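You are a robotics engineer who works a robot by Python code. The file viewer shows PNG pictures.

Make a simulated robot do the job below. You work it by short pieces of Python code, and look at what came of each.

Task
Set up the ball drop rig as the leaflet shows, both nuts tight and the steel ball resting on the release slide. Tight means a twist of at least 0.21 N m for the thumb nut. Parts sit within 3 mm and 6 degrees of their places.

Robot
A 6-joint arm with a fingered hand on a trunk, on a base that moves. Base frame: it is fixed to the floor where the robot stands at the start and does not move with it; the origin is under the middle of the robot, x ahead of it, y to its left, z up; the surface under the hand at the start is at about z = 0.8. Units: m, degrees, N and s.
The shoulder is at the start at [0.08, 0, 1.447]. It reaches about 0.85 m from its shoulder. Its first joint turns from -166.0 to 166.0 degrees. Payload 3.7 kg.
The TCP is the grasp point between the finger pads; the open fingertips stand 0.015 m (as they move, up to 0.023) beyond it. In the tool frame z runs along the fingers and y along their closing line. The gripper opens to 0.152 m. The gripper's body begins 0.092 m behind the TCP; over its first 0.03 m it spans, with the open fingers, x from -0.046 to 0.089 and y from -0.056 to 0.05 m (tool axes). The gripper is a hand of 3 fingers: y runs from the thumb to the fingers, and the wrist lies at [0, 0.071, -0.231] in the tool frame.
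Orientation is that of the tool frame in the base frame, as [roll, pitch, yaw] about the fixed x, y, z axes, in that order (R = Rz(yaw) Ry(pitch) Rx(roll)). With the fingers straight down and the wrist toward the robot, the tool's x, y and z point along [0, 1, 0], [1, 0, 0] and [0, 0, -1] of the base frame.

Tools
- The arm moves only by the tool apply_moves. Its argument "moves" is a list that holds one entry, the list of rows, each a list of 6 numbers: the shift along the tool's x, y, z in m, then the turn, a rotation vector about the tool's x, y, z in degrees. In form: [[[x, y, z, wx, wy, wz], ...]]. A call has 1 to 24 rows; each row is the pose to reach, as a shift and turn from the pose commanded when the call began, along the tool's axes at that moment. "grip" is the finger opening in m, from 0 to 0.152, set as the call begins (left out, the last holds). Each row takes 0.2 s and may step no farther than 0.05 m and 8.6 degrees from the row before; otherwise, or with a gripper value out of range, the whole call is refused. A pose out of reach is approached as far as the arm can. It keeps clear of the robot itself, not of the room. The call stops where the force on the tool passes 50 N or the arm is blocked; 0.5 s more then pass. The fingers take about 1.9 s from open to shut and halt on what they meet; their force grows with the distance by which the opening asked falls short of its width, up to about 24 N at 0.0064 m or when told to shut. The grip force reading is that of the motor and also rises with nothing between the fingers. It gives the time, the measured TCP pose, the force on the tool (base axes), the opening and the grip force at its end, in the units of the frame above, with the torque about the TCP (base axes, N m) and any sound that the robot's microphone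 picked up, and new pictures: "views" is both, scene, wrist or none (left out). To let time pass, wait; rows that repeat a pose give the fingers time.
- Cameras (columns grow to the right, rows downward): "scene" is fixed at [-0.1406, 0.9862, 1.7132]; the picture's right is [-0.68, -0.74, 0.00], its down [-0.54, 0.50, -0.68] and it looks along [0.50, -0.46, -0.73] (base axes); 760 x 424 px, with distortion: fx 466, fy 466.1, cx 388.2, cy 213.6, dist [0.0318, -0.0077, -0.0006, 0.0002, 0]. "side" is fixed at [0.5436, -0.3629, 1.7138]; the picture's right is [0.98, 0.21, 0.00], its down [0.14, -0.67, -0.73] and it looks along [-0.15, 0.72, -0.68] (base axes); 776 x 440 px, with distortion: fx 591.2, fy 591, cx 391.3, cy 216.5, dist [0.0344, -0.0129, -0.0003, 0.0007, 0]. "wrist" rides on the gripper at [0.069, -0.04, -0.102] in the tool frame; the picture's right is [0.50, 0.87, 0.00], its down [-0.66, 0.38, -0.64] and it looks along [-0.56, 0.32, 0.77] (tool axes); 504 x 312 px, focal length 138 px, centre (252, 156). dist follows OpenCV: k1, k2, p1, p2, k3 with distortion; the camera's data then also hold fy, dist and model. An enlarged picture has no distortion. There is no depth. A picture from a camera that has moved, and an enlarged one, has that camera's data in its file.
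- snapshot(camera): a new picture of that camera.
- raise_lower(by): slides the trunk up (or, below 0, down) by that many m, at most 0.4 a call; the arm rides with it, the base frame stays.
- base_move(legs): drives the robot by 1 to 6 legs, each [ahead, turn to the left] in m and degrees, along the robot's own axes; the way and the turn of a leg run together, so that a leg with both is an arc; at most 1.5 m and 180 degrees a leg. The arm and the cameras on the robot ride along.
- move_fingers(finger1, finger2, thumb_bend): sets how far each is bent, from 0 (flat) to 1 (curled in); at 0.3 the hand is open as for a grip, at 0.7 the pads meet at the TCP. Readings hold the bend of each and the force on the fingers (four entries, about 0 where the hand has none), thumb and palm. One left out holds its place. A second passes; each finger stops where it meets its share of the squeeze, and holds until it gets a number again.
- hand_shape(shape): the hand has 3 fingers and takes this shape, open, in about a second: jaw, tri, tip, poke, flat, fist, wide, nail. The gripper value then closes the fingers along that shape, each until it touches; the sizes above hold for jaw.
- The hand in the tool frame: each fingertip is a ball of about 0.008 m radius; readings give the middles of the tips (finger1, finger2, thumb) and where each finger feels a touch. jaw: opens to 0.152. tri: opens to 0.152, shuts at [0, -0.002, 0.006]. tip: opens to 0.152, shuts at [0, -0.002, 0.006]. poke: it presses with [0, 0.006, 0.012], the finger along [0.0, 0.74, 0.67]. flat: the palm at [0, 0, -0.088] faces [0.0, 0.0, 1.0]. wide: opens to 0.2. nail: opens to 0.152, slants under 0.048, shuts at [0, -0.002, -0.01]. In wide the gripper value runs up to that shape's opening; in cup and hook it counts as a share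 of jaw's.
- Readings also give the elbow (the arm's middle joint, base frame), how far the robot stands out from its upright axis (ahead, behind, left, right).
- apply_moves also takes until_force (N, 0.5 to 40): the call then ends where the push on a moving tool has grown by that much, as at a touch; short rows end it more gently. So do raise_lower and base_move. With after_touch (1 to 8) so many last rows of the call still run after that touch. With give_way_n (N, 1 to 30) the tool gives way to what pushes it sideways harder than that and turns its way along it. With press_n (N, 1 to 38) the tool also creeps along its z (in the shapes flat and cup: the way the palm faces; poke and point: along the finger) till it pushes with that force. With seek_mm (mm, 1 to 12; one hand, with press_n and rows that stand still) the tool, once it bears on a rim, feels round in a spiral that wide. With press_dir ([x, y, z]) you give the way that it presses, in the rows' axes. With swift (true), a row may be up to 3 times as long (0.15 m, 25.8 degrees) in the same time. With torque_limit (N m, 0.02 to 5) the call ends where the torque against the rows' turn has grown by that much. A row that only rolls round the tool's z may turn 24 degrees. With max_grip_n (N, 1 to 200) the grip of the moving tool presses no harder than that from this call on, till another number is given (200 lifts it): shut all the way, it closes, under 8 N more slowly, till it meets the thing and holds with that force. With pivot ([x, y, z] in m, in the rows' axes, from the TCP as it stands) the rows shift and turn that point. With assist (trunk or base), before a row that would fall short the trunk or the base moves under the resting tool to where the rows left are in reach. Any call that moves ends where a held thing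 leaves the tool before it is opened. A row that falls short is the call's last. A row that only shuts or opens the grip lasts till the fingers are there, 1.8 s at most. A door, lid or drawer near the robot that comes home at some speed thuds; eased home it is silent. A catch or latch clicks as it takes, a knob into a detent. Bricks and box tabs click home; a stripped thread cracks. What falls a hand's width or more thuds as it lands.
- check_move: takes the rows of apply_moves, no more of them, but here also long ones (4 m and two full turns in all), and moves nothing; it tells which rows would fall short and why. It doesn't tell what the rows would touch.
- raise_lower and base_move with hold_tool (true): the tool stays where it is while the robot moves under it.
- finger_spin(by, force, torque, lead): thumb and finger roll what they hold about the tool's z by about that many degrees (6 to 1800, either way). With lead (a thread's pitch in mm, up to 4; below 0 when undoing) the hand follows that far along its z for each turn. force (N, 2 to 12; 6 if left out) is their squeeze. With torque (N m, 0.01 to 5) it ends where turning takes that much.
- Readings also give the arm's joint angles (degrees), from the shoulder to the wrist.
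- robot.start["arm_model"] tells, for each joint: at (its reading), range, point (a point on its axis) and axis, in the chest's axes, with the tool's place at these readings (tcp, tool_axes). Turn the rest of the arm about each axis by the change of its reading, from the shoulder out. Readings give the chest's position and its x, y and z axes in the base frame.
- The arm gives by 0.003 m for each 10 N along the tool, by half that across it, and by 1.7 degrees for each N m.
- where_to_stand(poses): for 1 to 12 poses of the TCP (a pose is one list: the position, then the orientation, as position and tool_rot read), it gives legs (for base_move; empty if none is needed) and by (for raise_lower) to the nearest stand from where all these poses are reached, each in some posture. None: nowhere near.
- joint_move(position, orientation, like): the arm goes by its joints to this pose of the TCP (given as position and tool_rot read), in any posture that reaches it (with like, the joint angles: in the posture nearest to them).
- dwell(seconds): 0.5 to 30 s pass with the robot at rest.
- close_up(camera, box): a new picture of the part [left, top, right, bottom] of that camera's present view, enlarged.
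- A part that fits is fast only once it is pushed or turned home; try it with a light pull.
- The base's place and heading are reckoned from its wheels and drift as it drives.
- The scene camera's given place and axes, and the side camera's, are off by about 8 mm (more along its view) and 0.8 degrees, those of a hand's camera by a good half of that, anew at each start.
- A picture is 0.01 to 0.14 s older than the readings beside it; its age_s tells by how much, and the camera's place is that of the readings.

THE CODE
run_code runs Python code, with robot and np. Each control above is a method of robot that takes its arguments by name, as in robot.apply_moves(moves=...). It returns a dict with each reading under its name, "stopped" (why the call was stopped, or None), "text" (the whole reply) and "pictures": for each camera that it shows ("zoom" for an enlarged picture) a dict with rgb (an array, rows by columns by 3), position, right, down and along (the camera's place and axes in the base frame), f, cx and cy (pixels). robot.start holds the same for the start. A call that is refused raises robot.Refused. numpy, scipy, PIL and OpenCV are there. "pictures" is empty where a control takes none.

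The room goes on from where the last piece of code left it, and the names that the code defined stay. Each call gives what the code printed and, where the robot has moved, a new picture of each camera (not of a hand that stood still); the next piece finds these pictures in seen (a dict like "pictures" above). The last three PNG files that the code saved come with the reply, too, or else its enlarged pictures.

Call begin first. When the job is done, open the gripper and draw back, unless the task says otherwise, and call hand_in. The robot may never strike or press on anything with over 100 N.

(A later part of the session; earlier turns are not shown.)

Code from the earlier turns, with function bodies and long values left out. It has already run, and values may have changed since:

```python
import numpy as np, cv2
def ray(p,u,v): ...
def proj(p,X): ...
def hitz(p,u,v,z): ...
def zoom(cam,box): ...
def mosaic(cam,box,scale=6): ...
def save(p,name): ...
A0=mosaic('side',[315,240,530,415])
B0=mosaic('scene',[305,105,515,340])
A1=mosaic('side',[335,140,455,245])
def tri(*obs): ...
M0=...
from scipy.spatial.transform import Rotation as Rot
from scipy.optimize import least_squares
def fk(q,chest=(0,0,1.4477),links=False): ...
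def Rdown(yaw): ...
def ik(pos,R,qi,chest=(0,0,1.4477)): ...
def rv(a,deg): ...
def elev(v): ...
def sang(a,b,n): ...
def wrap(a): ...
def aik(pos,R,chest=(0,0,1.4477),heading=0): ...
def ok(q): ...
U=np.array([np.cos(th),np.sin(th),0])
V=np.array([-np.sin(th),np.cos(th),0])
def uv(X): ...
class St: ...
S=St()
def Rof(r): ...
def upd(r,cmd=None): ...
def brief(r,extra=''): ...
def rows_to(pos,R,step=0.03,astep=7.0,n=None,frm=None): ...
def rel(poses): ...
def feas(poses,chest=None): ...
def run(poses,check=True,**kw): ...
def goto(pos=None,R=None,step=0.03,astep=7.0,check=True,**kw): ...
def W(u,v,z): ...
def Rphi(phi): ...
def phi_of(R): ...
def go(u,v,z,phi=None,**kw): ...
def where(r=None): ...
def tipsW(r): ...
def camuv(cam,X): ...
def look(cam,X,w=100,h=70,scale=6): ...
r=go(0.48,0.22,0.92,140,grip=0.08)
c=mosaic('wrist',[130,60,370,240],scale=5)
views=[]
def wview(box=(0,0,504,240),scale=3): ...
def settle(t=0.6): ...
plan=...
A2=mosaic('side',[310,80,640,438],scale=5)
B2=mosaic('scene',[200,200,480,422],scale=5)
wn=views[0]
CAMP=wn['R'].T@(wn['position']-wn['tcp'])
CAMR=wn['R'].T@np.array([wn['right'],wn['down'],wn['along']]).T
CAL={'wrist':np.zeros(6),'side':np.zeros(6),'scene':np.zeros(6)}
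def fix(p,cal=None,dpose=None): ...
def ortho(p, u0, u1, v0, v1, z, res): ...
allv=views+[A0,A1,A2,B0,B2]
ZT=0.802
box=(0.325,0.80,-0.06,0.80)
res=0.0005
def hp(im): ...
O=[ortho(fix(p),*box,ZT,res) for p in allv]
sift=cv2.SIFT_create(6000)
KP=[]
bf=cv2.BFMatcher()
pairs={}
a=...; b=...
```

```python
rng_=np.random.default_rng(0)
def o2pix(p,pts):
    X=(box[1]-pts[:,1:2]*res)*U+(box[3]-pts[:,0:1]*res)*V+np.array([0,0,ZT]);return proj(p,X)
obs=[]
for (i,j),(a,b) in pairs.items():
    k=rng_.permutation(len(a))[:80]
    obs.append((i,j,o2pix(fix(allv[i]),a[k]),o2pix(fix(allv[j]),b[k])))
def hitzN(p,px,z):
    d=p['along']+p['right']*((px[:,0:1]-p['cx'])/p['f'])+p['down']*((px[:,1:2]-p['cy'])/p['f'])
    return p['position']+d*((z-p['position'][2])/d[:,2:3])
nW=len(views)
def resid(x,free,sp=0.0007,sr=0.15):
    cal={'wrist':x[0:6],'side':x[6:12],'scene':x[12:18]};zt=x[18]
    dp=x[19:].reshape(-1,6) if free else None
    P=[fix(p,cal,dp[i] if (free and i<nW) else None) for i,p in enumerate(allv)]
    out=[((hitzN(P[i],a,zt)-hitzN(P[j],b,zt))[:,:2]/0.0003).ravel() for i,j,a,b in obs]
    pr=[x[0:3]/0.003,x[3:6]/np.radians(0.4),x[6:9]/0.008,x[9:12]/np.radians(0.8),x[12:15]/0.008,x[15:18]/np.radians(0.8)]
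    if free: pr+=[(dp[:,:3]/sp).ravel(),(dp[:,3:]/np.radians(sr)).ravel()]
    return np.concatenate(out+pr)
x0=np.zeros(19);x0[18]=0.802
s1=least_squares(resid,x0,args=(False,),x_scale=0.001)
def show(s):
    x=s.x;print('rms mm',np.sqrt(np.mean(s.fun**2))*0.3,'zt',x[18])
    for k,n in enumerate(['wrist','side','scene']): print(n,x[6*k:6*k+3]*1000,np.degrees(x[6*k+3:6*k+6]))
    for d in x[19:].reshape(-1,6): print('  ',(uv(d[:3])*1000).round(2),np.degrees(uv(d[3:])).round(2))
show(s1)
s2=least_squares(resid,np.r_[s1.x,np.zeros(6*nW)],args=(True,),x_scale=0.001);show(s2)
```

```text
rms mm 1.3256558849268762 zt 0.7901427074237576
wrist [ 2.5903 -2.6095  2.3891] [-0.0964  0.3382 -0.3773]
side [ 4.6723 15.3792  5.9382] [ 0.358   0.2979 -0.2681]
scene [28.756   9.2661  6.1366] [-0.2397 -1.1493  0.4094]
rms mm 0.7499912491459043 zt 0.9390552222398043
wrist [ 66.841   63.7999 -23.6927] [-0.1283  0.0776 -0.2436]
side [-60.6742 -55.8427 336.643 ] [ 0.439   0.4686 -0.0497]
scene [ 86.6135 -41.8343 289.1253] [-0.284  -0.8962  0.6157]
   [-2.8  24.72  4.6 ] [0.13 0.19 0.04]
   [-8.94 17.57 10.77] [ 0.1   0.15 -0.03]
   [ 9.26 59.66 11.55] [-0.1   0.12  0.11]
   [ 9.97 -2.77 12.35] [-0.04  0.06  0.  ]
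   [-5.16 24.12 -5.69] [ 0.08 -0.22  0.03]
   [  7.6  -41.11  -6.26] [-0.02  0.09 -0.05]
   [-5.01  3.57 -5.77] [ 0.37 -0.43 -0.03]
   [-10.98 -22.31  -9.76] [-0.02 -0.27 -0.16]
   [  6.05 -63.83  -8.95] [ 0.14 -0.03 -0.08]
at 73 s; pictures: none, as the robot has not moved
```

```python
def resid(x,free,sp=0.0007,sr=0.15):
    cal={'wrist':x[0:6],'side':x[6:12],'scene':x[12:18]};zt=x[18]
    dp=x[19:].reshape(-1,6) if free else None
    P=[fix(p,cal,dp[i] if (free and i<nW) else None) for i,p in enumerate(allv)]
    out=[]
    for i,j,a,b in obs:
        X=(hitzN(P[i],a,zt)+hitzN(P[j],b,zt))/2
        out+=[(proj(P[i],X)-a).ravel()/0.4,(proj(P[j],X)-b).ravel()/0.4]
    pr=[x[0:3]/0.003,x[3:6]/np.radians(0.4),x[6:9]/0.008,x[9:12]/np.radians(0.8),x[12:15]/0.008,x[15:18]/np.radians(0.8)]
    if free: pr+=[(dp[:,:3]/sp).ravel(),(dp[:,3:]/np.radians(sr)).ravel()]
    return np.concatenate(out+pr)
def show(s):
    x=s.x;print('rms px',np.sqrt(np.mean(s.fun**2))*0.4,'zt',x[18])
    for k,n in enumerate(['wrist','side','scene']): print(n,x[6*k:6*k+3]*1000,np.degrees(x[6*k+3:6*k+6]))
    for d in x[19:].reshape(-1,6): print('  ',(uv(d[:3])*1000).round(2),np.degrees(uv(d[3:])).round(2))
s1=least_squares(resid,x0,args=(False,),x_scale=0.001);show(s1)
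s2=least_squares(resid,np.r_[s1.x,np.zeros(6*nW)],args=(True,),x_scale=0.001);show(s2)
for w in views: print((uv(w['position']-w['tcp']-w['R']@np.array([0.0692,-0.04,-0.104]))*1000).round(2))
```

```text
rms px 1.1942330629774474 zt 0.798739985434879
wrist [ 2.3091  2.6321 -4.4438] [-0.1132  0.3215 -0.3648]
side [ 0.5764 14.7747  0.0152] [ 0.5924  0.4895 -0.3817]
scene [25.7747  2.9022 -2.1629] [-0.2458 -0.9977  0.4158]
rms px 0.956148872621065 zt 0.7955854521823391
wrist [ 3.3874  1.4448 -1.6693] [-0.1133 -0.0409 -0.2323]
side [-2.6888 16.5312  1.7875] [ 0.6195  0.6599 -0.1271]
scene [20.7927  4.9044 -3.0225] [-0.2816 -0.7744  0.6605]
   [ 0.23 -0.35 -0.05] [0.22 0.27 0.12]
   [-0.89  0.21 -0.49] [0.17 0.2  0.01]
   [-0.19 -0.06 -0.15] [-0.11  0.23  0.15]
   [-0.    0.64  0.59] [-0.03  0.17  0.04]
   [-0.11 -0.1  -0.33] [ 0.22 -0.29  0.01]
   [0.91 0.94 0.13] [-0.04  0.24  0.  ]
   [-1.19 -0.43 -1.24] [ 0.6  -0.5  -0.05]
   [ 0.92 -0.11  0.1 ] [ 0.05 -0.26 -0.18]
   [ 0.5  -0.61  1.55] [ 0.07  0.15 -0.04]
[-0.76  1.23 -1.39]
[-0.76  0.69 -0.38]
[0.88 1.39 0.68]
[ 0.15 -0.42 -0.46]
[ 1.39  0.42 -0.37]
[-1.01 -1.58  0.68]
[ 0.82 -0.88 -0.36]
[-0.72 -0.28  1.07]
[1.08 1.01 0.08]
at 73 s; pictures: none, as the robot has not moved
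```

```python
s2=least_squares(resid,s2.x,args=(True,),x_scale=0.001,loss='soft_l1');show(s2)
k=0;good=[]
for i,j,a,b in obs:
    n=4*len(a);e=s2.fun[k:k+n]*0.4;k+=n
    print((i,j),round(np.sqrt(np.mean(e**2)),2),round(np.median(abs(e)),2),end='; ')
```

```text
rms px 1.3583512659082355 zt 0.7944004571171454
wrist [ 3.1398  0.1065 -1.5714] [-0.0363  0.2067 -0.1944]
side [4.4677 8.4248 4.1684] [0.2004 0.3246 0.0854]
scene [12.3833  4.0923 -1.3879] [-0.2741 -0.3293  0.1058]
   [-0.16 -0.41  0.14] [0.14 0.05 0.01]
   [-0.01  0.32 -0.41] [-0.01  0.05 -0.06]
   [-0.66 -0.23 -0.44] [-0.02  0.04  0.13]
   [0.04 0.43 0.11] [ 0.   -0.    0.03]
   [ 0.17 -0.11  0.63] [ 0.07 -0.11  0.07]
   [ 0.75  0.61 -0.5 ] [-0.04  0.08 -0.03]
   [-0.74  0.28  0.27] [ 0.11 -0.12  0.08]
   [ 0.5   0.01 -0.31] [-0.08 -0.02 -0.1 ]
   [-0.09 -1.08  0.78] [ 0.1   0.   -0.07]
(0, 1) 0.08 0.04; (0, 2) 0.12 0.06; (0, 3) 0.1 0.06; (0, 4) 0.12 0.06; (0, 5) 0.13 0.07; (0, 6) 0.17 0.07; (0, 7) 0.13 0.08; (0, 8) 0.17 0.08; (0, 9) 3.02 0.42; (0, 10) 0.22 0.1; (0, 11) 0.31 0.12; (0, 12) 0.21 0.12; (0, 13) 0.2 0.09; (1, 2) 0.14 0.07; (1, 3) 0.11 0.06; (1, 4) 0.11 0.06; (1, 5) 0.13 0.07; (1, 6) 0.16 0.09; (1, 7) 0.14 0.07; (1, 8) 0.19 0.09; (1, 9) 0.92 0.16; (1, 10) 0.19 0.08; (1, 11) 0.54 0.12; (1, 12) 0.19 0.09; (1, 13) 0.22 0.09; (2, 3) 0.15 0.07; (2, 4) 0.14 0.08; (2, 5) 0.15 0.08; (2, 6) 0.22 0.1; (2, 7) 0.15 0.08; (2, 8) 0.17 0.08; (2, 9) 1.36 0.13; (2, 10) 0.19 0.08; (2, 11) 0.89 0.12; (2, 12) 0.17 0.1; (2, 13) 0.18 0.1; (3, 4) 0.12 0.06; (3, 5) 0.1 0.05; (3, 6) 0.15 0.07; (3, 7) 0.11 0.07; (3, 8) 0.15 0.07; (3, 9) 0.21 0.11; (3, 10) 0.18 0.1; (3, 11) 0.18 0.1; (3, 12) 0.19 0.11; (3, 13) 0.17 0.09; (4, 5) 0.12 0.07; (4, 6) 0.2 0.06; (4, 7) 0.11 0.06; (4, 8) 0.14 0.06; (4, 9) 4.12 0.18; (4, 10) 0.17 0.1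; (4, 11) 0.21 0.13; (4, 12) 0.22 0.13; (4, 13) 0.19 0.1; (5, 6) 0.14 0.08; (5, 7) 0.15 0.07; (5, 8) 0.15 0.06; (5, 9) 0.24 0.12; (5, 10) 0.18 0.09; (5, 11) 0.19 0.11; (5, 12) 0.21 0.12; (5, 13) 0.19 0.11; (6, 7) 0.13 0.07; (6, 8) 0.15 0.07; (6, 9) 7.87 3.16; (6, 10) 0.2 0.11; (6, 11) 0.19 0.11; (6, 12) 0.25 0.18; (6, 13) 0.22 0.13; (7, 8) 0.11 0.06; (7, 9) 5.71 0.27; (7, 10) 0.19 0.11; (7, 11) 0.21 0.13; (7, 12) 0.24 0.15; (7, 13) 0.22 0.11; (8, 10) 0.21 0.12; (8, 11) 0.2 0.12; (8, 12) 0.21 0.11; (8, 13) 0.19 0.09; (9, 12) 6.32 0.35; (9, 13) 7.35 2.83; (10, 12) 0.3 0.18; (10, 13) 0.37 0.21; (11, 12) 0.42 0.22; (11, 13) 0.32 0.2;
at 73 s; pictures: none, as the robot has not moved
```

```python
def Rt(phi,tu=0,tv=0): return rv(U,tu)@rv(V,tv)@Rphi(phi)
plan2=[(0.46,0.42,0.98,160,0,-25),(0.46,0.40,0.98,160,25,0),(0.46,0.42,0.98,170,-25,0),(0.42,0.40,0.98,170,0,20),(0.47,0.38,0.97,120,0,-15),(0.48,0.36,0.95,80,0,-25),(0.48,0.36,0.95,50,0,-25),(0.48,0.36,0.95,20,0,-25),(0.48,0.36,0.95,-15,0,-25)]
prev=S.cmd
for u,v,z,ph,tu,tv in plan2:
    ps=rows_to(W(u,v,z),Rt(ph,tu,tv),frm=prev);prev=ps[-1];print(feas(ps),aik(*prev,np.array(S.last['chest position']),12.7)[:1])
```

```text
[] [array([ -56.1363,    6.5101,    0.    ,  101.9126,  -58.1731,  -80.1643, -106.9614])]
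[] [array([ -29.6432,    6.4448,    0.    ,  110.6151,  -10.1765,  -80.2943, -125.1402])]
[] [array([ -53.261 ,   27.791 ,    0.    ,   74.7834,  -49.7098,  -94.7618, -135.5609])]
[] [array([ -38.026 ,   20.3866,    0.    ,   95.2458,  -17.1563, -102.9153, -140.5136])]
[] [array([ -46.7297,   14.755 ,    0.    ,   95.5861,  -51.3045, -105.1767,  -86.6863])]
[4, 5] [array([ -43.6467,   14.935 ,    0.    ,   91.0374,  -43.9785, -116.9225,  -45.868 ])]
[0, 1, 2, 3, 4] [array([ -39.0705,   17.5557,    0.    ,   90.1996,  -26.4385, -126.0617,  -18.0982])]
[0, 1, 2, 3, 4] [array([ -33.9305,   17.5866,    0.    ,   92.1144,   -4.7811, -127.5024,   12.9487])]
[0, 1, 2, 3, 4] [array([ -28.3042,   14.4051,    0.    ,   97.0506,   16.9568, -118.6261,   46.7167])]
at 73 s; pictures: none, as the robot has not moved
```

```python
go(0.46,0.53,0.99,160)
plan2=plan2[:5]+[(0.52,0.38,0.93,110,0,10),(0.52,0.38,0.93,70,0,15),(0.52,0.38,0.93,30,0,15)]
for u,v,z,ph,tu,tv in plan2:
    try: goto(W(u,v,z),Rt(ph,tu,tv))
    except RuntimeError as e:
        print('skip',e);continue
    settle();where();views.append(wview())
```

```text
t 75.7 uvz [0.4571 0.4209 0.9812] phi 158.07 tilt [24.38  0.14] F [ 0.   0.2 -0.4] T [0.01, -0.02, 0.0] op 0.1306 gf 0.0 stop None
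t 78.0 uvz [0.4584 0.4001 0.9799] phi 161.74 tilt [-0.14 24.37] F [ 0.3  0.  -0.2] T [0.03, 0.01, 0.02] op 0.1306 gf 0.0 stop None
t 80.5 uvz [0.4574 0.4194 0.9818] phi 171.05 tilt [  0.25 -24.35] F [ 0.1  0.1 -0.2] T [-0.02, 0.0, 0.0] op 0.1306 gf 0.1 stop None
t 82.4 uvz [0.4173 0.4015 0.981 ] phi 169.51 tilt [-19.61  -0.26] F [-0.1 -0.1 -0. ] T [0.01, 0.02, 0.0] op 0.1306 gf 0.1 stop None
t 85.3 uvz [0.4671 0.3808 0.9692] phi 119.25 tilt [15.02  0.18] F [ 0.  -0.2 -0. ] T [-0.02, 0.02, -0.01] op 0.1306 gf 0.0 stop None
t 87.2 uvz [0.5181 0.3803 0.9306] phi 109.61 tilt [-9.86  0.31] F [-0.1  0.1  0. ] T [0.01, -0.04, -0.02] op 0.1306 gf 0.1 stop None
skip infeasible rows [2, 3, 4, 5] of 6
skip infeasible rows [2, 3, 4, 5, 6, 7, 8, 9, 10, 11] of 12
at 87 s; pictures: scene, wrist, side, 320_zoom.png, 321_zoom.png, 322_zoom.png
```

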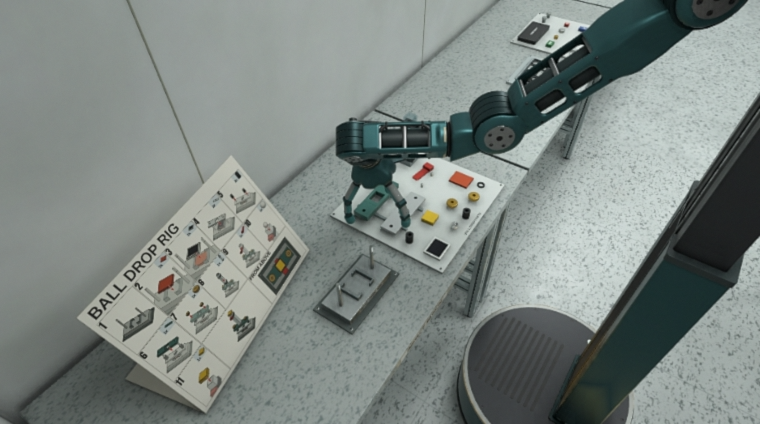

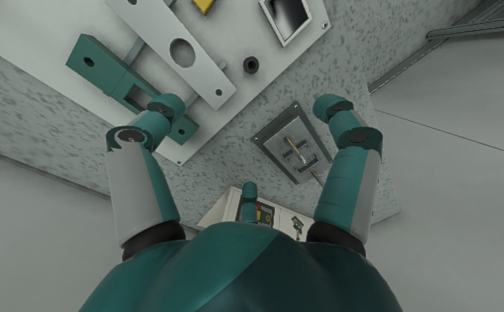

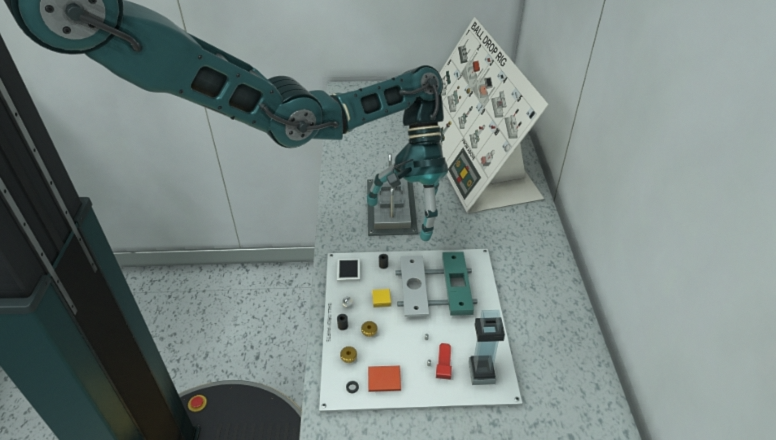

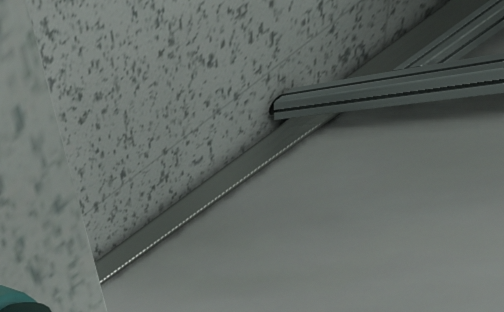

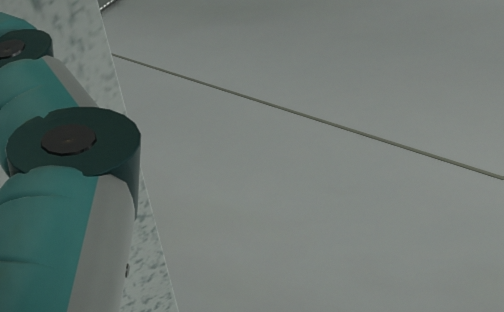

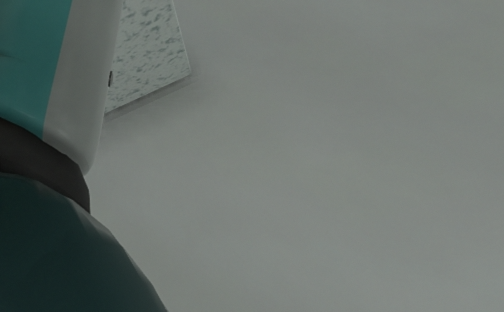

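```python
CAL={'wrist':s2.x[0:6].copy(),'side':s2.x[6:12].copy(),'scene':s2.x[12:18].copy()};ZT=float(s2.x[18])
allv=views+[A2,B0,B2];nW=len(views)
def tmask():
    us=box[1]-np.arange(int(round((box[1]-box[0])/res)))*res;vs=box[3]-np.arange(int(round((box[3]-box[2])/res)))*res
    uu,vv=np.meshgrid(us,vs,indexing='ij')
    m=~((uu>0.335)&(uu<0.69)&(vv>0.0)&(vv<0.385))&~((uu>0.42)&(uu<0.55)&(vv>0.42)&(vv<0.64))&(uu>0.33)
    return m.astype(np.uint8)*255
MASK=tmask()
def feats(p):
    o=ortho(p,*box,ZT,res);k,d=sift.detectAndCompute(hp(o),MASK);return np.array([x.pt for x in k]),d
KP=[feats(fix(p)) for p in allv]
def match(Ka,Kb,rad=16,thr=1.2):
    m=bf.knnMatch(Ka[1],Kb[1],k=2)
    m=[a for a,b in m if a.distance<0.8*b.distance and np.linalg.norm(Ka[0][a.queryIdx]-Kb[0][a.trainIdx])<rad]
    if len(m)<15: return None
    a=Ka[0][[x.queryIdx for x in m]];b=Kb[0][[x.trainIdx for x in m]]
    Hh,inl=cv2.findHomography(a,b,cv2.RANSAC,thr)
    if Hh is None or inl.sum()<15: return None
    inl=inl.ravel()>0;return a[inl],b[inl]
obs=[]
for i in range(len(allv)):
    for j in range(i+1,len(allv)):
        if allv[i]['cam']==allv[j]['cam']!='wrist': continue
        m=match(KP[i],KP[j])
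        if m is None: continue
        k=rng_.permutation(len(m[0]))[:50]
        obs.append((i,j,o2pix(fix(allv[i]),m[0][k]),o2pix(fix(allv[j]),m[1][k])))
print(len(obs))
def resid2(x): 
    r=resid(x,True,0.0006,0.1);n=18+6*nW
    a=r[:-n]*2;return np.r_[np.sign(a)*np.sqrt(2*(np.sqrt(1+a*a)-1)),r[-n:]]
s3=least_squares(resid2,np.r_[s2.x[:19],np.zeros(6*nW)],x_scale=0.001,max_nfev=30);show(s3)
cov=np.linalg.inv(s3.jac.T@s3.jac);print(np.sqrt(np.diag(cov))[:19]*1000)
dp=s3.x[19:].reshape(-1,6)
cal={'wrist':s3.x[0:6].copy(),'side':s3.x[6:12].copy(),'scene':s3.x[12:18].copy()}
for w,d in zip(views,dp):
    q=fix(w,cal,d);print(w['R'].T@(q['position']-w['tcp'])*1000,Rot.from_matrix(CAMR.T@w['R'].T@np.array([q['right'],q['down'],q['along']]).T).as_rotvec(degrees=True))
```

```text
152
rms px 0.23108293425077064 zt 0.8022535348101556
wrist [ 2.6516  5.2857 -7.518 ] [-0.0214  0.3021 -0.2131]
side [ 7.6343 -0.2967  0.1061] [0.0816 0.1845 0.1318]
scene [12.3112 -0.3682 -6.2498] [-0.2406 -0.3329  0.0374]
   [-0.36 -0.09  0.29] [ 0.1   0.02 -0.03]
   [-0.16  0.74 -0.47] [-0.05  0.   -0.09]
   [-0.62 -0.23 -0.44] [0.   0.02 0.14]
   [-0.17  0.67  0.12] [-0.02 -0.03 -0.  ]
   [0.24 0.06 0.77] [ 0.03 -0.08  0.06]
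   [ 0.48  0.85 -0.59] [-0.07  0.05 -0.07]
   [-0.4   0.7   0.55] [-0.02  0.01  0.09]
   [ 0.49  0.14 -0.58] [-0.09  0.05 -0.12]
   [-0.53 -0.89  0.57] [ 0.07 -0.04 -0.11]
   [ 0.02 -0.92  0.89] [ 0.05 -0.03  0.02]
   [-0.1  -0.06 -0.07] [-0.02  0.04  0.05]
   [ 0.16 -0.11 -0.03] [-0.06 -0.02  0.14]
   [ 0.16 -0.54 -0.01] [0.01 0.02 0.01]
   [-0.18  0.22 -0.59] [-0.01 -0.03 -0.06]
   [ 1.   -0.56 -0.33] [0.05 0.01 0.02]
[0.371  0.5209 0.5638 0.4511 0.8824 0.9963 1.0771 0.5648 1.7286 0.0775 0.8861 0.821  0.8998 0.5094 1.5871 0.0613 0.8198 0.8855 0.7141]
[  71.2034  -36.6032 -111.9158] [-0.1156  0.3157 -0.1683]
[  71.6164  -36.2457 -112.3494] [-0.1053  0.4263 -0.183 ]
[  69.9087  -38.2466 -113.3818] [ 0.0309  0.5503 -0.2018]
[  71.0193  -37.891  -112.8338] [-0.111   0.4071 -0.1116]
[  70.8722  -39.6936 -113.5791] [-0.0066  0.5789 -0.1527]
[  71.9915  -37.9283 -113.3504] [-0.0824  0.4483 -0.1545]
[  71.4329  -38.547  -113.3524] [-0.0079  0.3895 -0.262 ]
[  71.2113  -37.8158 -113.6735] [-0.052   0.4183 -0.1983]
[  71.1153  -38.3926 -113.722 ] [ 0.0889  0.4331 -0.2109]
[  71.4815  -38.8335 -113.0623] [-0.0644  0.5558 -0.1979]
[  69.7492  -37.9119 -113.4382] [-0.0573  0.5205 -0.0944]
[  72.1162  -38.6521 -112.4132] [-0.1709  0.4333 -0.2651]
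[  71.759   -38.448  -112.9814] [-0.0974  0.4206 -0.2254]
[  70.4837  -39.0231 -113.5607] [-0.0968  0.4855 -0.0966]
[  71.6764  -38.3115 -113.0532] [-0.0743  0.5085 -0.2949]
at 87 s; pictures: none, as the robot has not moved
```

```python
CAL=cal;ZT=float(s3.x[18])
FV=[fix(w,CAL,d) for w,d in zip(views,dp)]
def Mof(q): return np.array([q['right'],q['down'],q['along']]).T
CP=np.mean([w['R'].T@(q['position']-w['tcp']) for w,q in zip(views,FV)],0)
CR=Rot.from_matrix([w['R'].T@Mof(q) for w,q in zip(views,FV)]).mean().as_matrix()
def o2W(pts): return (box[1]-pts[:,1:2]*res)*U+(box[3]-pts[:,0:1]*res)*V+np.array([0,0,ZT])
REF=[feats(q) for q in [FV[1],FV[3],FV[5],FV[7],FV[8],fix(A2),fix(B0)]]
def camat(v,pos,R):
    q=dict(v);M=R@CR;q.update(position=pos+R@CP,right=M[:,0],down=M[:,1],along=M[:,2],tcp=pos,R=R);return q
def locate(v):
    q=camat(v,v['tcp'],v['R']);K=feats(q);Xs=[];ps=[]
    for Rf in REF:
        m=match(K,Rf,rad=20)
        if m is not None: Xs.append(o2W(m[1]));ps.append(o2pix(q,m[0]))
    Xs=np.vstack(Xs);ps=np.vstack(ps)
    def mk(x): return camat(v,v['tcp']+x[:3],Rot.from_rotvec(x[3:]).as_matrix()@v['R'])
    s=least_squares(lambda x:np.r_[(proj(mk(x),Xs)-ps).ravel()/0.3,x[:3]/0.002,x[3:]/0.005],np.zeros(6),loss='soft_l1',x_scale=0.001)
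    q=mk(s.x);q['n']=len(Xs);q['err']=np.median(abs(s.fun))*0.3;return q
def loc(dw=0.6,setcmd=True,quiet=False):
    if dw: settle(dw)
    q=locate(wview());S.q=q
    if not quiet: print('TRUE uvz',uv(q['tcp']),'phi %.2f'%phi_of(q['R']),'tilt',np.round(np.degrees(uv(q['R'][:,2])[:2]),2),'| cmd',uv(S.cmd[0]),'n',q['n'],'err %.2f'%q['err'])
    if setcmd: S.cmd=(q['tcp'].copy(),q['R'].copy())
    return q
def wz(bx,scale=6):
    v=mosaic('wrist',list(bx),scale);v['cam']='wrist';return camat(v,S.q['tcp'],S.q['R'])
def fz(cam,X,w=100,h=60):
    v=look(cam,X,w,h);v['cam']=cam;return fix(v)
def draw(p,pts,rad=None,col=(255,0,0),im=None):
    im=p['rgb'].copy() if im is None else im
    for X in np.atleast_2d(pts):
        c=proj(p,X);cc=(int(c[0]*16),int(c[1]*16))
        cv2.circle(im,cc,24,col,-1,cv2.LINE_AA,4)
        if rad: cv2.circle(im,cc,int(16*rad*p['f']/((X-p['position'])@p['along'])),col,1,cv2.LINE_AA,4)
    return im
def poly(p,pts,im=None,col=(255,0,0),closed=True):
    im=p['rgb'].copy() if im is None else im
    cv2.polylines(im,[np.int32(proj(p,np.array(pts))*16)],closed,col,1,cv2.LINE_AA,4);return im
def tipsT(): return S.q['tcp']+np.array(S.last['fingertips'])@S.q['R'].T
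go(0.48,0.36,0.95,150);go(0.48,0.36,0.91,150,grip=0.05)
q=loc();print(S.last['fingertips'])
a=fz('scene',q['tcp'],100,60);b=fz('side',q['tcp'],100,60);c=wz([180,90,320,200])
def up(p,k=2):
    q=dict(p);q['rgb']=cv2.resize(p['rgb'],None,fx=k,fy=k,interpolation=cv2.INTER_CUBIC);q['f']=p['f']*k;q['cx']=(p['cx']+.5)*k-.5;q['cy']=(p['cy']+.5)*k-.5;return q
save(np.vstack([draw(up(a),tipsT(),0.008),draw(up(b),tipsT(),0.008)]),'a.png');save(draw(c,tipsT(),0.008),'b.png')
```

```text
TRUE uvz [0.4768 0.3598 0.9111] phi 150.09 tilt [0.11 0.2 ] | cmd [0.48 0.36 0.91] n 4755 err 0.10
[[0.0304, 0.0183, 0.0074], [-0.0305, 0.0178, 0.006], [0.0002, -0.0406, 0.0062]]
at 90 s; pictures: scene, wrist, side, a.png, b.png
```

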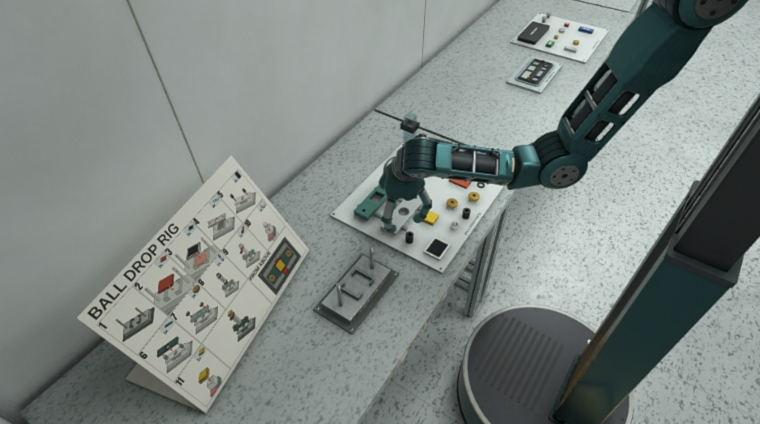

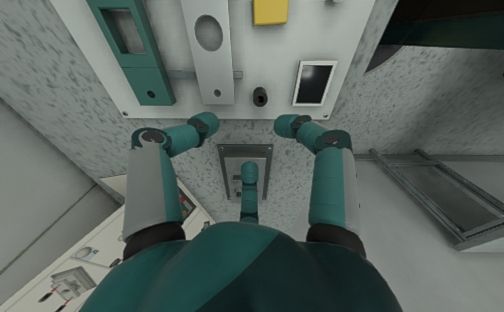

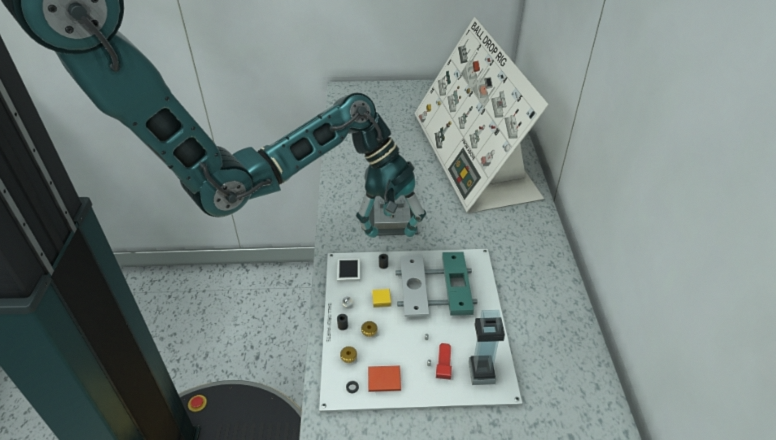

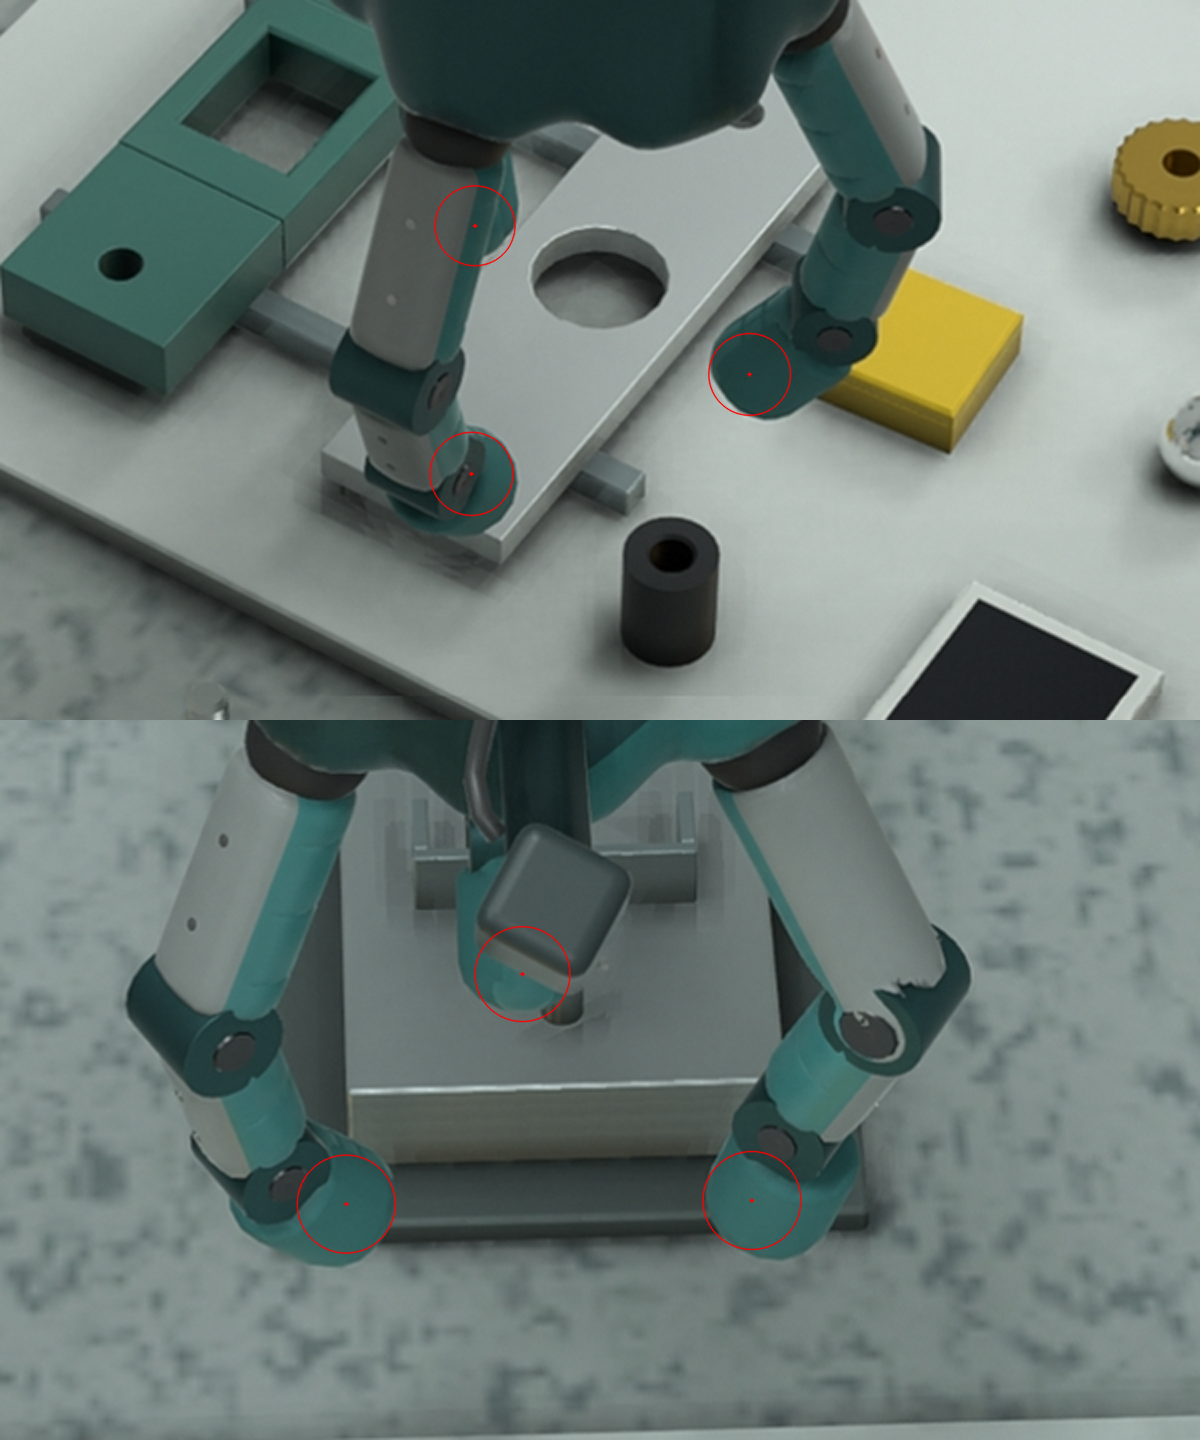

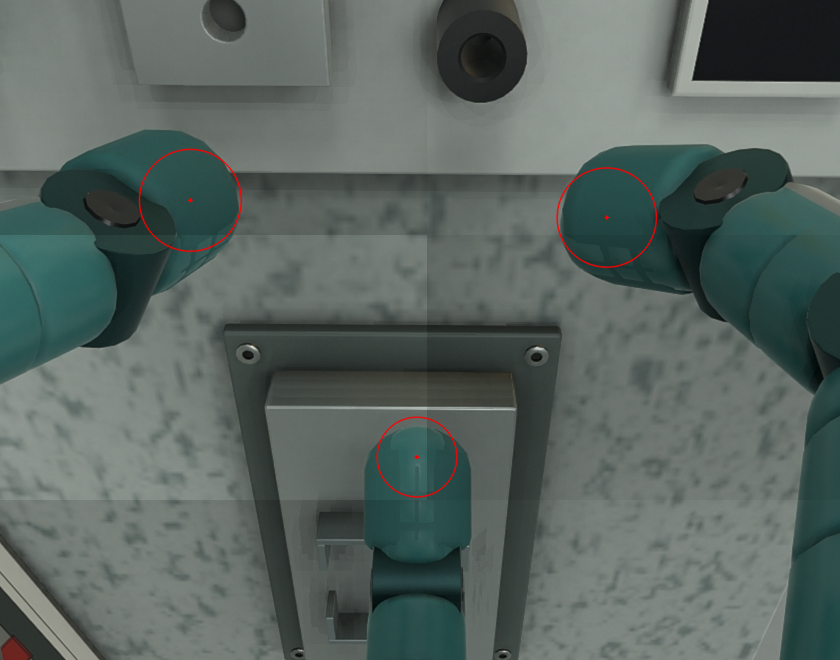

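```python
fA0,fA1,fB0=fix(A0),fix(A1),fix(B0)
mp={id(A0):fA0,id(A1):fA1,id(B0):fB0}
M0.update({
'wall1':((A1,(267,276)),(B0,(320,1153))),
'wall2':((A1,(403,274)),(B0,(207,1093))),
'wall3':((A1,(270,380)),(B0,(413,1042))),
'wall4':((A1,(410,376)),(B0,(301,983))),
'h1':((A0,(730,745)),(B0,(748,383))),
'h2':((A0,(818,753)),(B0,(706,363))),
'h3':((A0,(814,812)),(B0,(732,343))),
'h4':((A0,(725,804)),(B0,(774,365))),
'tip1':((A0,(759,617)),(B0,(666,451))),
'tip2':((A0,(804,621)),(B0,(644,440))),
'pin1':((A0,(669,569)),(B0,(702,475))),
'pin2':((A0,(685,723)),(B0,(761,407))),
'trayc':((A0,(1040,53)),(B0,(150,661))),
'trayc2':((A0,(78,80)),(B0,(825,1004))),
'hold':((A0,(1083,832)),(B0,(613,283))),
'flange':((A0,(933,693)),(B0,(632,335))),
'rail':((A0,(484,183)),(B0,(604,744))),
})
for k,o in M0.items():
    X,e=tri(*[(mp[id(p)],px) for p,px in o]);print(k,uv(X)*1000,round(e*1000,1))
def gridim(p,u0,u1,v0,v1,z,res=0.0002,step=0.01):
    im=ortho(p,u0,u1,v0,v1,z,res).copy()
    for u in np.arange(np.ceil(u0/step)*step,u1,step):
        y=int(round((u1-u)/res));cv2.line(im,(0,y),(12,y),(255,255,0),1);cv2.putText(im,'%d'%round(u*1000),(14,y+4),0,0.4,(255,255,0),1)
    for v in np.arange(np.ceil(v0/step)*step,v1,step):
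        x=int(round((v1-v)/res));cv2.line(im,(x,0),(x,12),(255,255,0),1);cv2.putText(im,'%d'%round(v*1000),(x-12,24),0,0.4,(255,255,0),1)
    return im
save(gridim(FV[8],0.43,0.54,0.44,0.62,0.835,0.000125),'a.png')
```

```text
scr_NL [354.5085 371.994  810.8857] 0.2
scr_FL [678.2652 371.5568 811.2886] 0.1
scr_FR [677.6799  27.9347 810.9582] 0.2
plate_hL [521.3915 334.789  826.0007] 0.1
plate_hR [521.0743 215.175  826.0533] 0.0
plate_c [521.2679 275.0733 825.6944] 0.0
br_hL [606.0217 334.6589 834.1024] 0.1
br_hR [606.0251 214.8289 834.0646] 0.1
sp1 [463.2807 339.9592 834.7029] 0.1
sp2 [382.167  189.9258 834.6106] 0.1
nut1 [431.5352 174.368  824.9378] 0.1
nut2 [394.2491 120.0716 825.1673] 0.1
ball [390.1571 239.9151 819.839 ] 0.3
pad1 [428.3799  96.7173 816.4905] 0.0
pad2 [483.814   96.4106 815.8076] 0.4
pad3 [483.6358  50.3403 816.7744] 0.2
pad4 [427.946   50.7092 817.3442] 0.1
spec1 [368.6002 353.8787 818.5295] 0.1
spec2 [414.3761 354.6027 816.6417] 0.2
spec3 [414.0789 298.5129 817.3952] 0.8
spec4 [368.5836 298.685  817.5374] 0.3
cap1 [438.1722 265.0438 822.308 ] 0.2
cap2 [472.6217 266.8667 821.5651] 0.1
cap3 [473.6434 233.6932 822.5782] 0.7
cap4 [439.6348 232.3085 822.6287] 0.4
studL [487.0148 589.2293 907.1081] 0.1
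studR [486.5952 469.6105 907.263 ] 0.1
studLb [486.9787 589.8481 826.9915] 0.1
studRb [486.7111 470.2258 827.3239] 0.4
bs1 [439.7318 616.7023 809.0938] 0.0
bs2 [534.0498 616.3777 809.2866] 0.1
bs3 [439.4407 442.8259 809.2314] 0.3
blk1 [446.8509 608.7134 827.315 ] 0.8
blk2 [526.1628 609.6494 825.5992] 0.5
blk3 [446.7558 451.2254 825.9049] 0.8
tube1 [610.9461  91.6326 970.9301] 0.0
tube2 [639.9127  91.9015 970.5634] 0.9
col1 [604.4516  96.8704 944.1124] 0.4
col3 [645.8528  62.0934 944.629 ] 0.5
col4 [604.1967  62.7799 944.849 ] 0.3
wall1 [460.8156 558.7765 840.4498] 0.3
wall2 [512.7184 559.7985 838.5978] 0.7
wall3 [460.3548 499.4202 839.8099] 0.3
wall4 [512.3756 500.1601 839.2157] 0.3
h1 [548.0872  91.1946 823.5888] 0.1
h2 [573.2529  88.2836 822.1353] 0.4
h3 [569.9586  68.8862 822.1587] 0.3
h4 [544.7053  72.2475 822.6531] 0.3
tip1 [562.3473 142.7476 812.6172] 0.3
tip2 [575.6889 141.1798 811.8269] 0.6
pin1 [535.6798 155.3872 821.054 ] 0.3
pin2 [535.7063 100.461  821.4996] 0.3
trayc [686.2552 378.8638 808.7674] 1.1
trayc2 [346.9172 378.8338 809.98  ] 0.5
hold [644.8665  59.8387 820.2005] 1.8
flange [607.7283 100.5106 832.3729] 0.3
rail [487.4033 317.5435 818.2596] 0.2
at 90 s; pictures: a.png
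```

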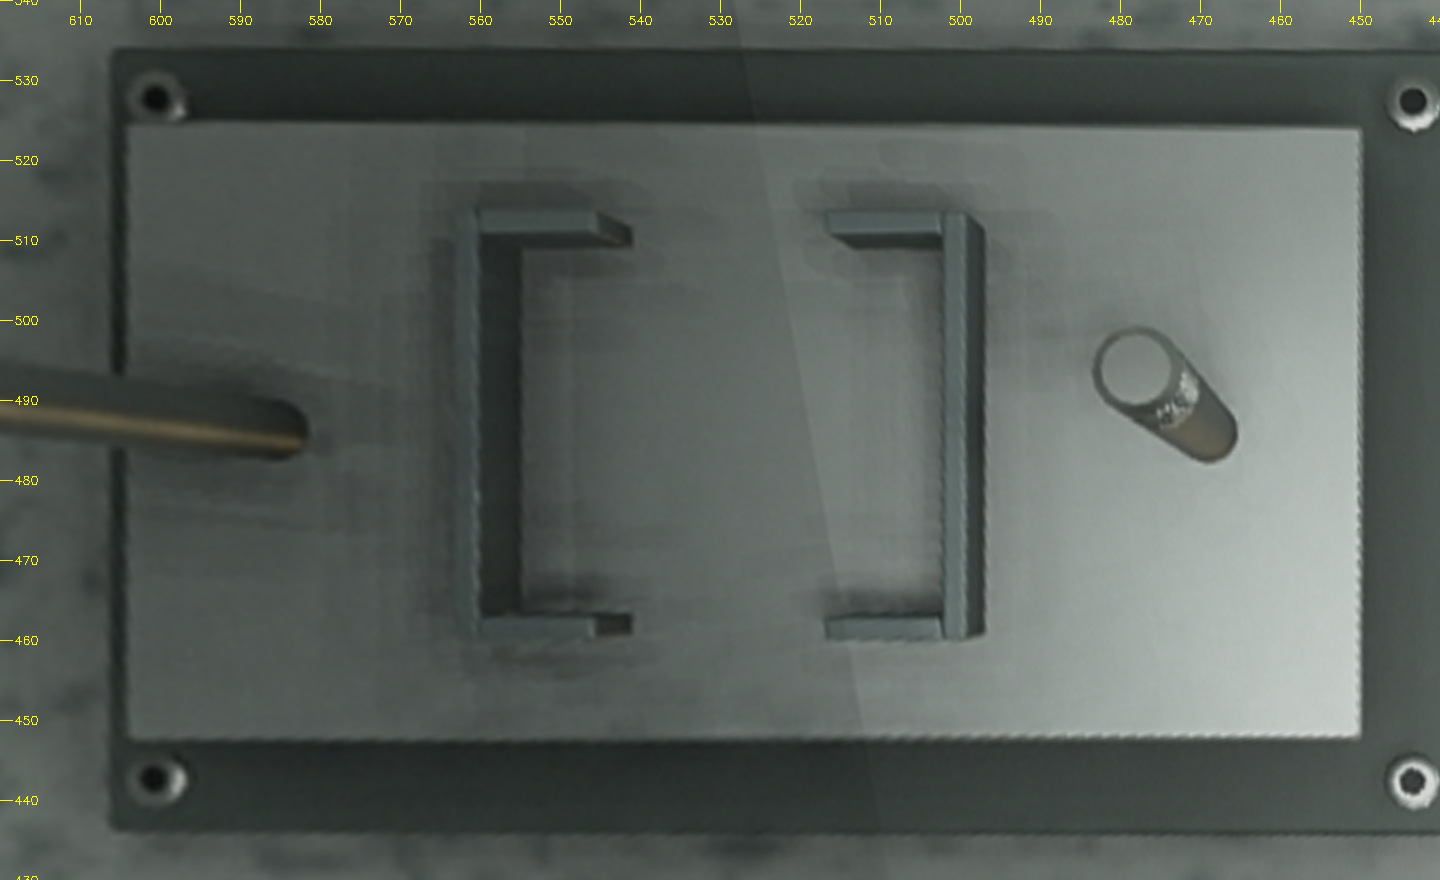

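```python
def trunk(z,hold=True):
    c=S.cmd;by=z-S.last['chest position'][2]
    r=robot.raise_lower(by=float(by),hold_tool=hold);upd(r);where();print('chest',r['chest position']);return r
def fing(f1=None,f2=None,th=None):
    kw={k:float(x) for k,x in (('finger1',f1),('finger2',f2),('thumb_bend',th)) if x is not None}
    c=S.cmd;r=robot.move_fingers(**kw);S.last=r;S.cmd=c;tipinfo();return r
def tipinfo():
    r=S.last;print('  tips',(np.array(r['fingertips'])*1000).round(1).tolist(),'bend',r['bend'],'ff',r['finger forces'],'gf',r['grasp_force'],'op',r['opening'],[ (k,r[k]) for k in r if 'touch' in k or 'sound' in k])
def bend(r_mm): return 0.3+(84.5-r_mm)/190
def chestmap(u,v,z,phi):
    out=[]
    for cz in np.arange(1.20,1.481,0.01):
        ch=np.array(S.last['chest position']);ch[2]=cz
        if not feas([(W(u,v,z),Rphi(phi))],ch): out.append(round(cz,2))
    return (out[0],out[-1]) if out else None
for a in [(0.47,0.06,0.82,74),(0.47,0.06,0.87,74),(0.46,0.2,0.93,130),(0.47,0.543,0.93,164),(0.47,0.543,0.84,164),(0.38,0.34,0.83,164),(0.38,0.34,0.93,164),(0.52,0.275,0.83,180),(0.606,0.275,0.83,180),(0.487,0.53,0.93,180),(0.487,0.53,0.85,180),(0.625,0.077,0.96,150),(0.625,0.077,1.07,150),(0.487,0.53,1.07,150),(0.487,0.53,1.03,150),(0.487,0.59,0.86,180),(0.487,0.47,0.86,180)]:
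    print(a,chestmap(*a))
```

```text
(0.47, 0.06, 0.82, 74) (np.float64(1.29), np.float64(1.48))
(0.47, 0.06, 0.87, 74) (np.float64(1.34), np.float64(1.48))
(0.46, 0.2, 0.93, 130) (np.float64(1.3), np.float64(1.48))
(0.47, 0.543, 0.93, 164) (np.float64(1.2), np.float64(1.48))
(0.47, 0.543, 0.84, 164) (np.float64(1.2), np.float64(1.43))
(0.38, 0.34, 0.83, 164) (np.float64(1.2), np.float64(1.48))
(0.38, 0.34, 0.93, 164) (np.float64(1.3), np.float64(1.48))
(0.52, 0.275, 0.83, 180) (np.float64(1.2), np.float64(1.48))
(0.606, 0.275, 0.83, 180) (np.float64(1.2), np.float64(1.48))
(0.487, 0.53, 0.93, 180) (np.float64(1.2), np.float64(1.48))
(0.487, 0.53, 0.85, 180) (np.float64(1.2), np.float64(1.46))
(0.625, 0.077, 0.96, 150) (np.float64(1.2), np.float64(1.48))
(0.625, 0.077, 1.07, 150) (np.float64(1.23), np.float64(1.48))
(0.487, 0.53, 1.07, 150) (np.float64(1.35), np.float64(1.48))
(0.487, 0.53, 1.03, 150) (np.float64(1.31), np.float64(1.48))
(0.487, 0.59, 0.86, 180) (np.float64(1.2), np.float64(1.4))
(0.487, 0.47, 0.86, 180) (np.float64(1.2), np.float64(1.48))
at 90 s; pictures: none, as the robot has not moved
```

```python
go(0.46,0.25,0.93,140)
trunk(1.39)
go(0.45,0.14,0.90,115);go(0.455,0.085,0.865,85,grip=0.1)
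q=loc()
c=wz([150,40,360,200],5);save(c,'a.png')
save(gridim(c,0.41,0.50,0.03,0.12,0.8162,0.0001),'b.png')
```

```text
t 93.4 uvz [0.4622 0.2511 0.9291] phi 139.80 tilt [ 0.09 -0.21] F [-0.3 -0.1  0.2] T [-0.03, 0.0, 0.0] op 0.0486 gf 0.1 stop None
chest [-0.0134, 0.1761, 1.3908]
TRUE uvz [0.4554 0.0853 0.8653] phi 85.17 tilt [0.07 0.32] | cmd [0.455 0.085 0.865] n 2496 err 0.12
at 97 s; pictures: scene, wrist, side, a.png, b.png
```

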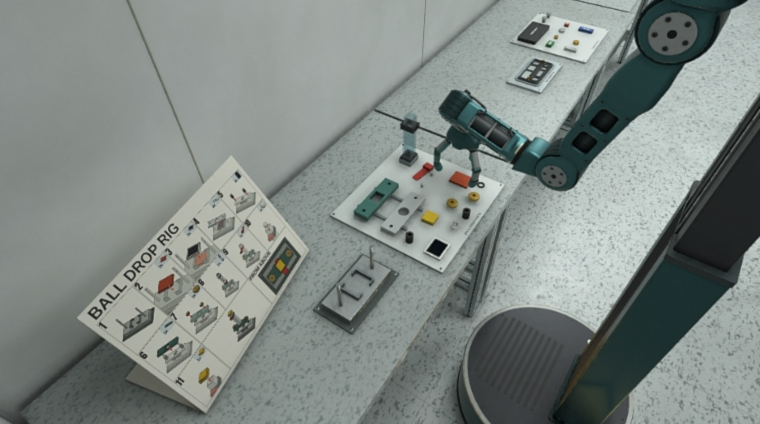

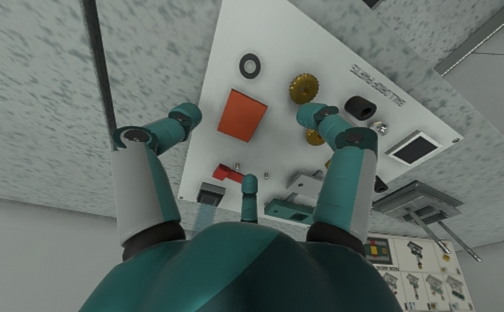

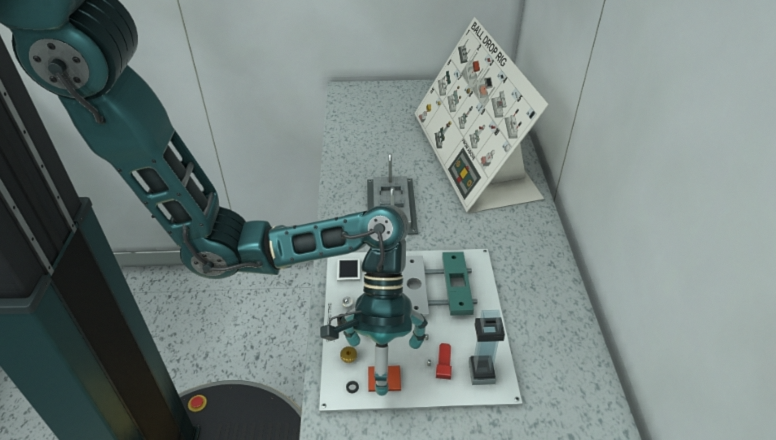

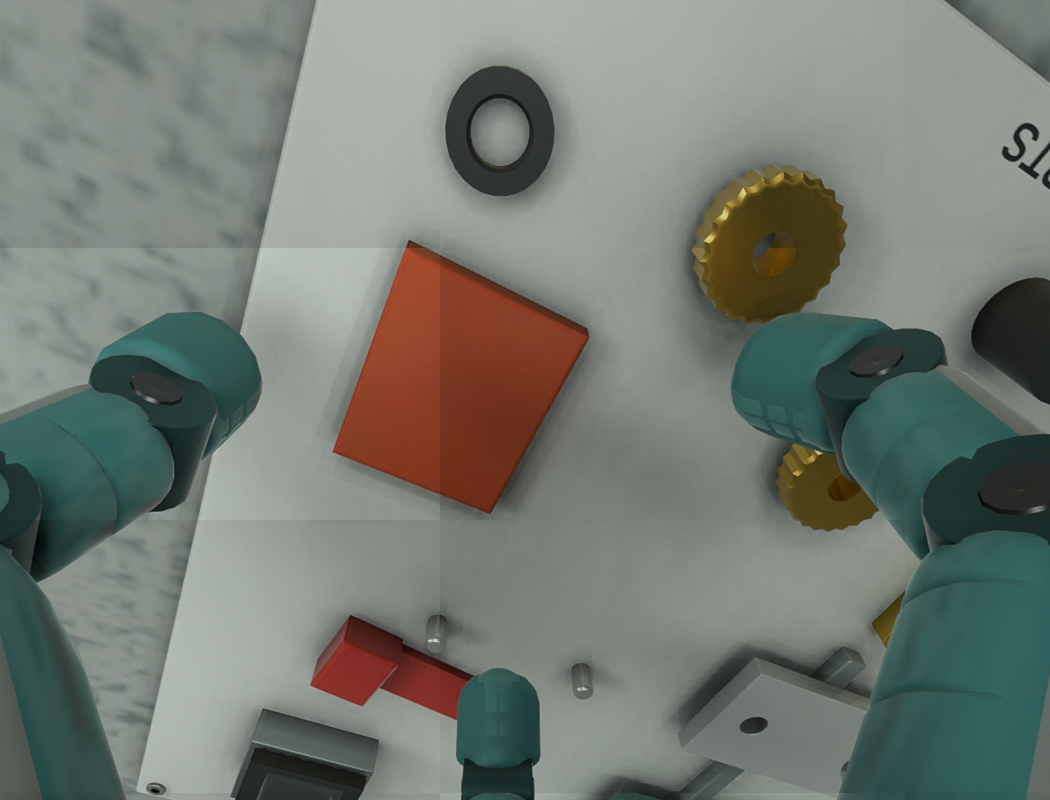

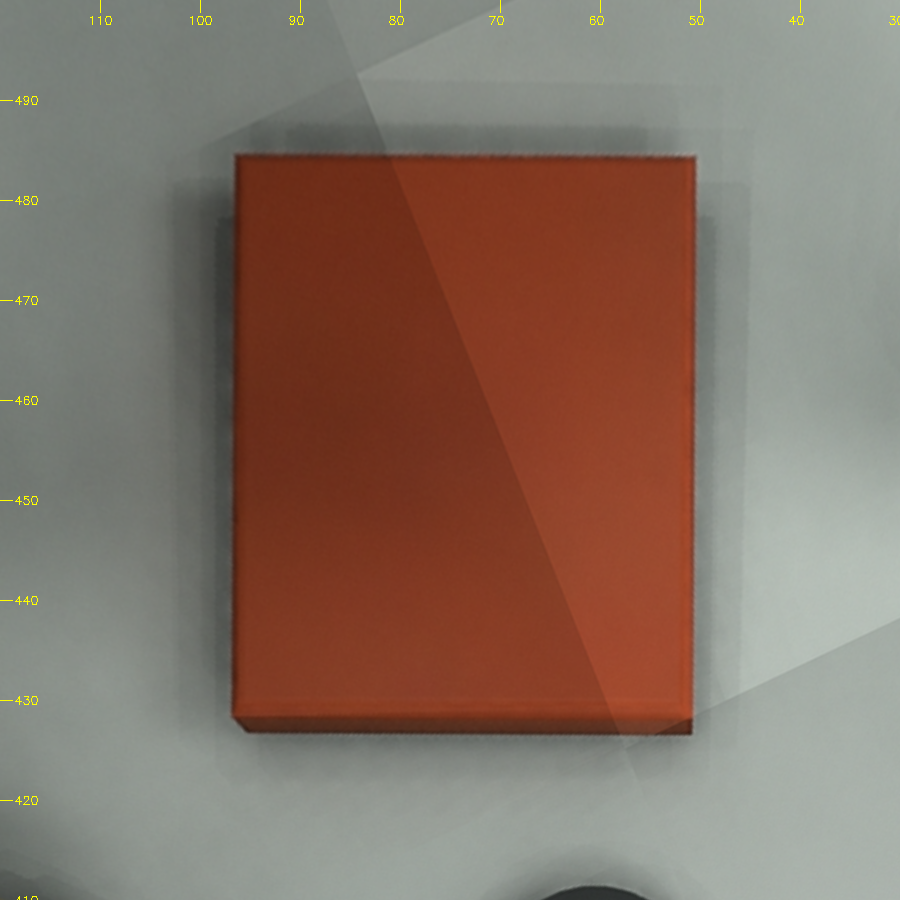

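```python
go(0.4702,0.0902,0.85,74,max_grip_n=6)
fing(bend(25),bend(38),bend(55))
q=loc()
go(0.4702,0.0902,0.835,74);q=loc()
c=wz([170,70,330,200],6);save(draw(c,tipsT(),0.008),'a.png');print(np.array([uv(t) for t in tipsT()])*1000)
```

```text
tips [[39.9, 22.8, 7.0], [-36.0, 21.3, 7.4], [0.6, -56.7, 5.6]] bend [0.5, 0.52, 0.45] ff [0.0, 0.1, 0.0, 0.0, 0.0, 0.0] gf 0.1 op 0.0735 []
TRUE uvz [0.4698 0.0889 0.8497] phi 73.80 tilt [-0.1 -0.2] | cmd [0.4702 0.0902 0.85  ] n 1596 err 0.10
TRUE uvz [0.4699 0.0906 0.8356] phi 73.81 tilt [-0.11 -0.2 ] | cmd [0.4702 0.0902 0.835 ] n 1317 err 0.11
[[451.5542 109.4266 829.3925]
 [508.339  100.2204 828.4198]
 [453.5313  36.2753 830.2425]]
at 101 s; pictures: scene, wrist, side, a.png
```

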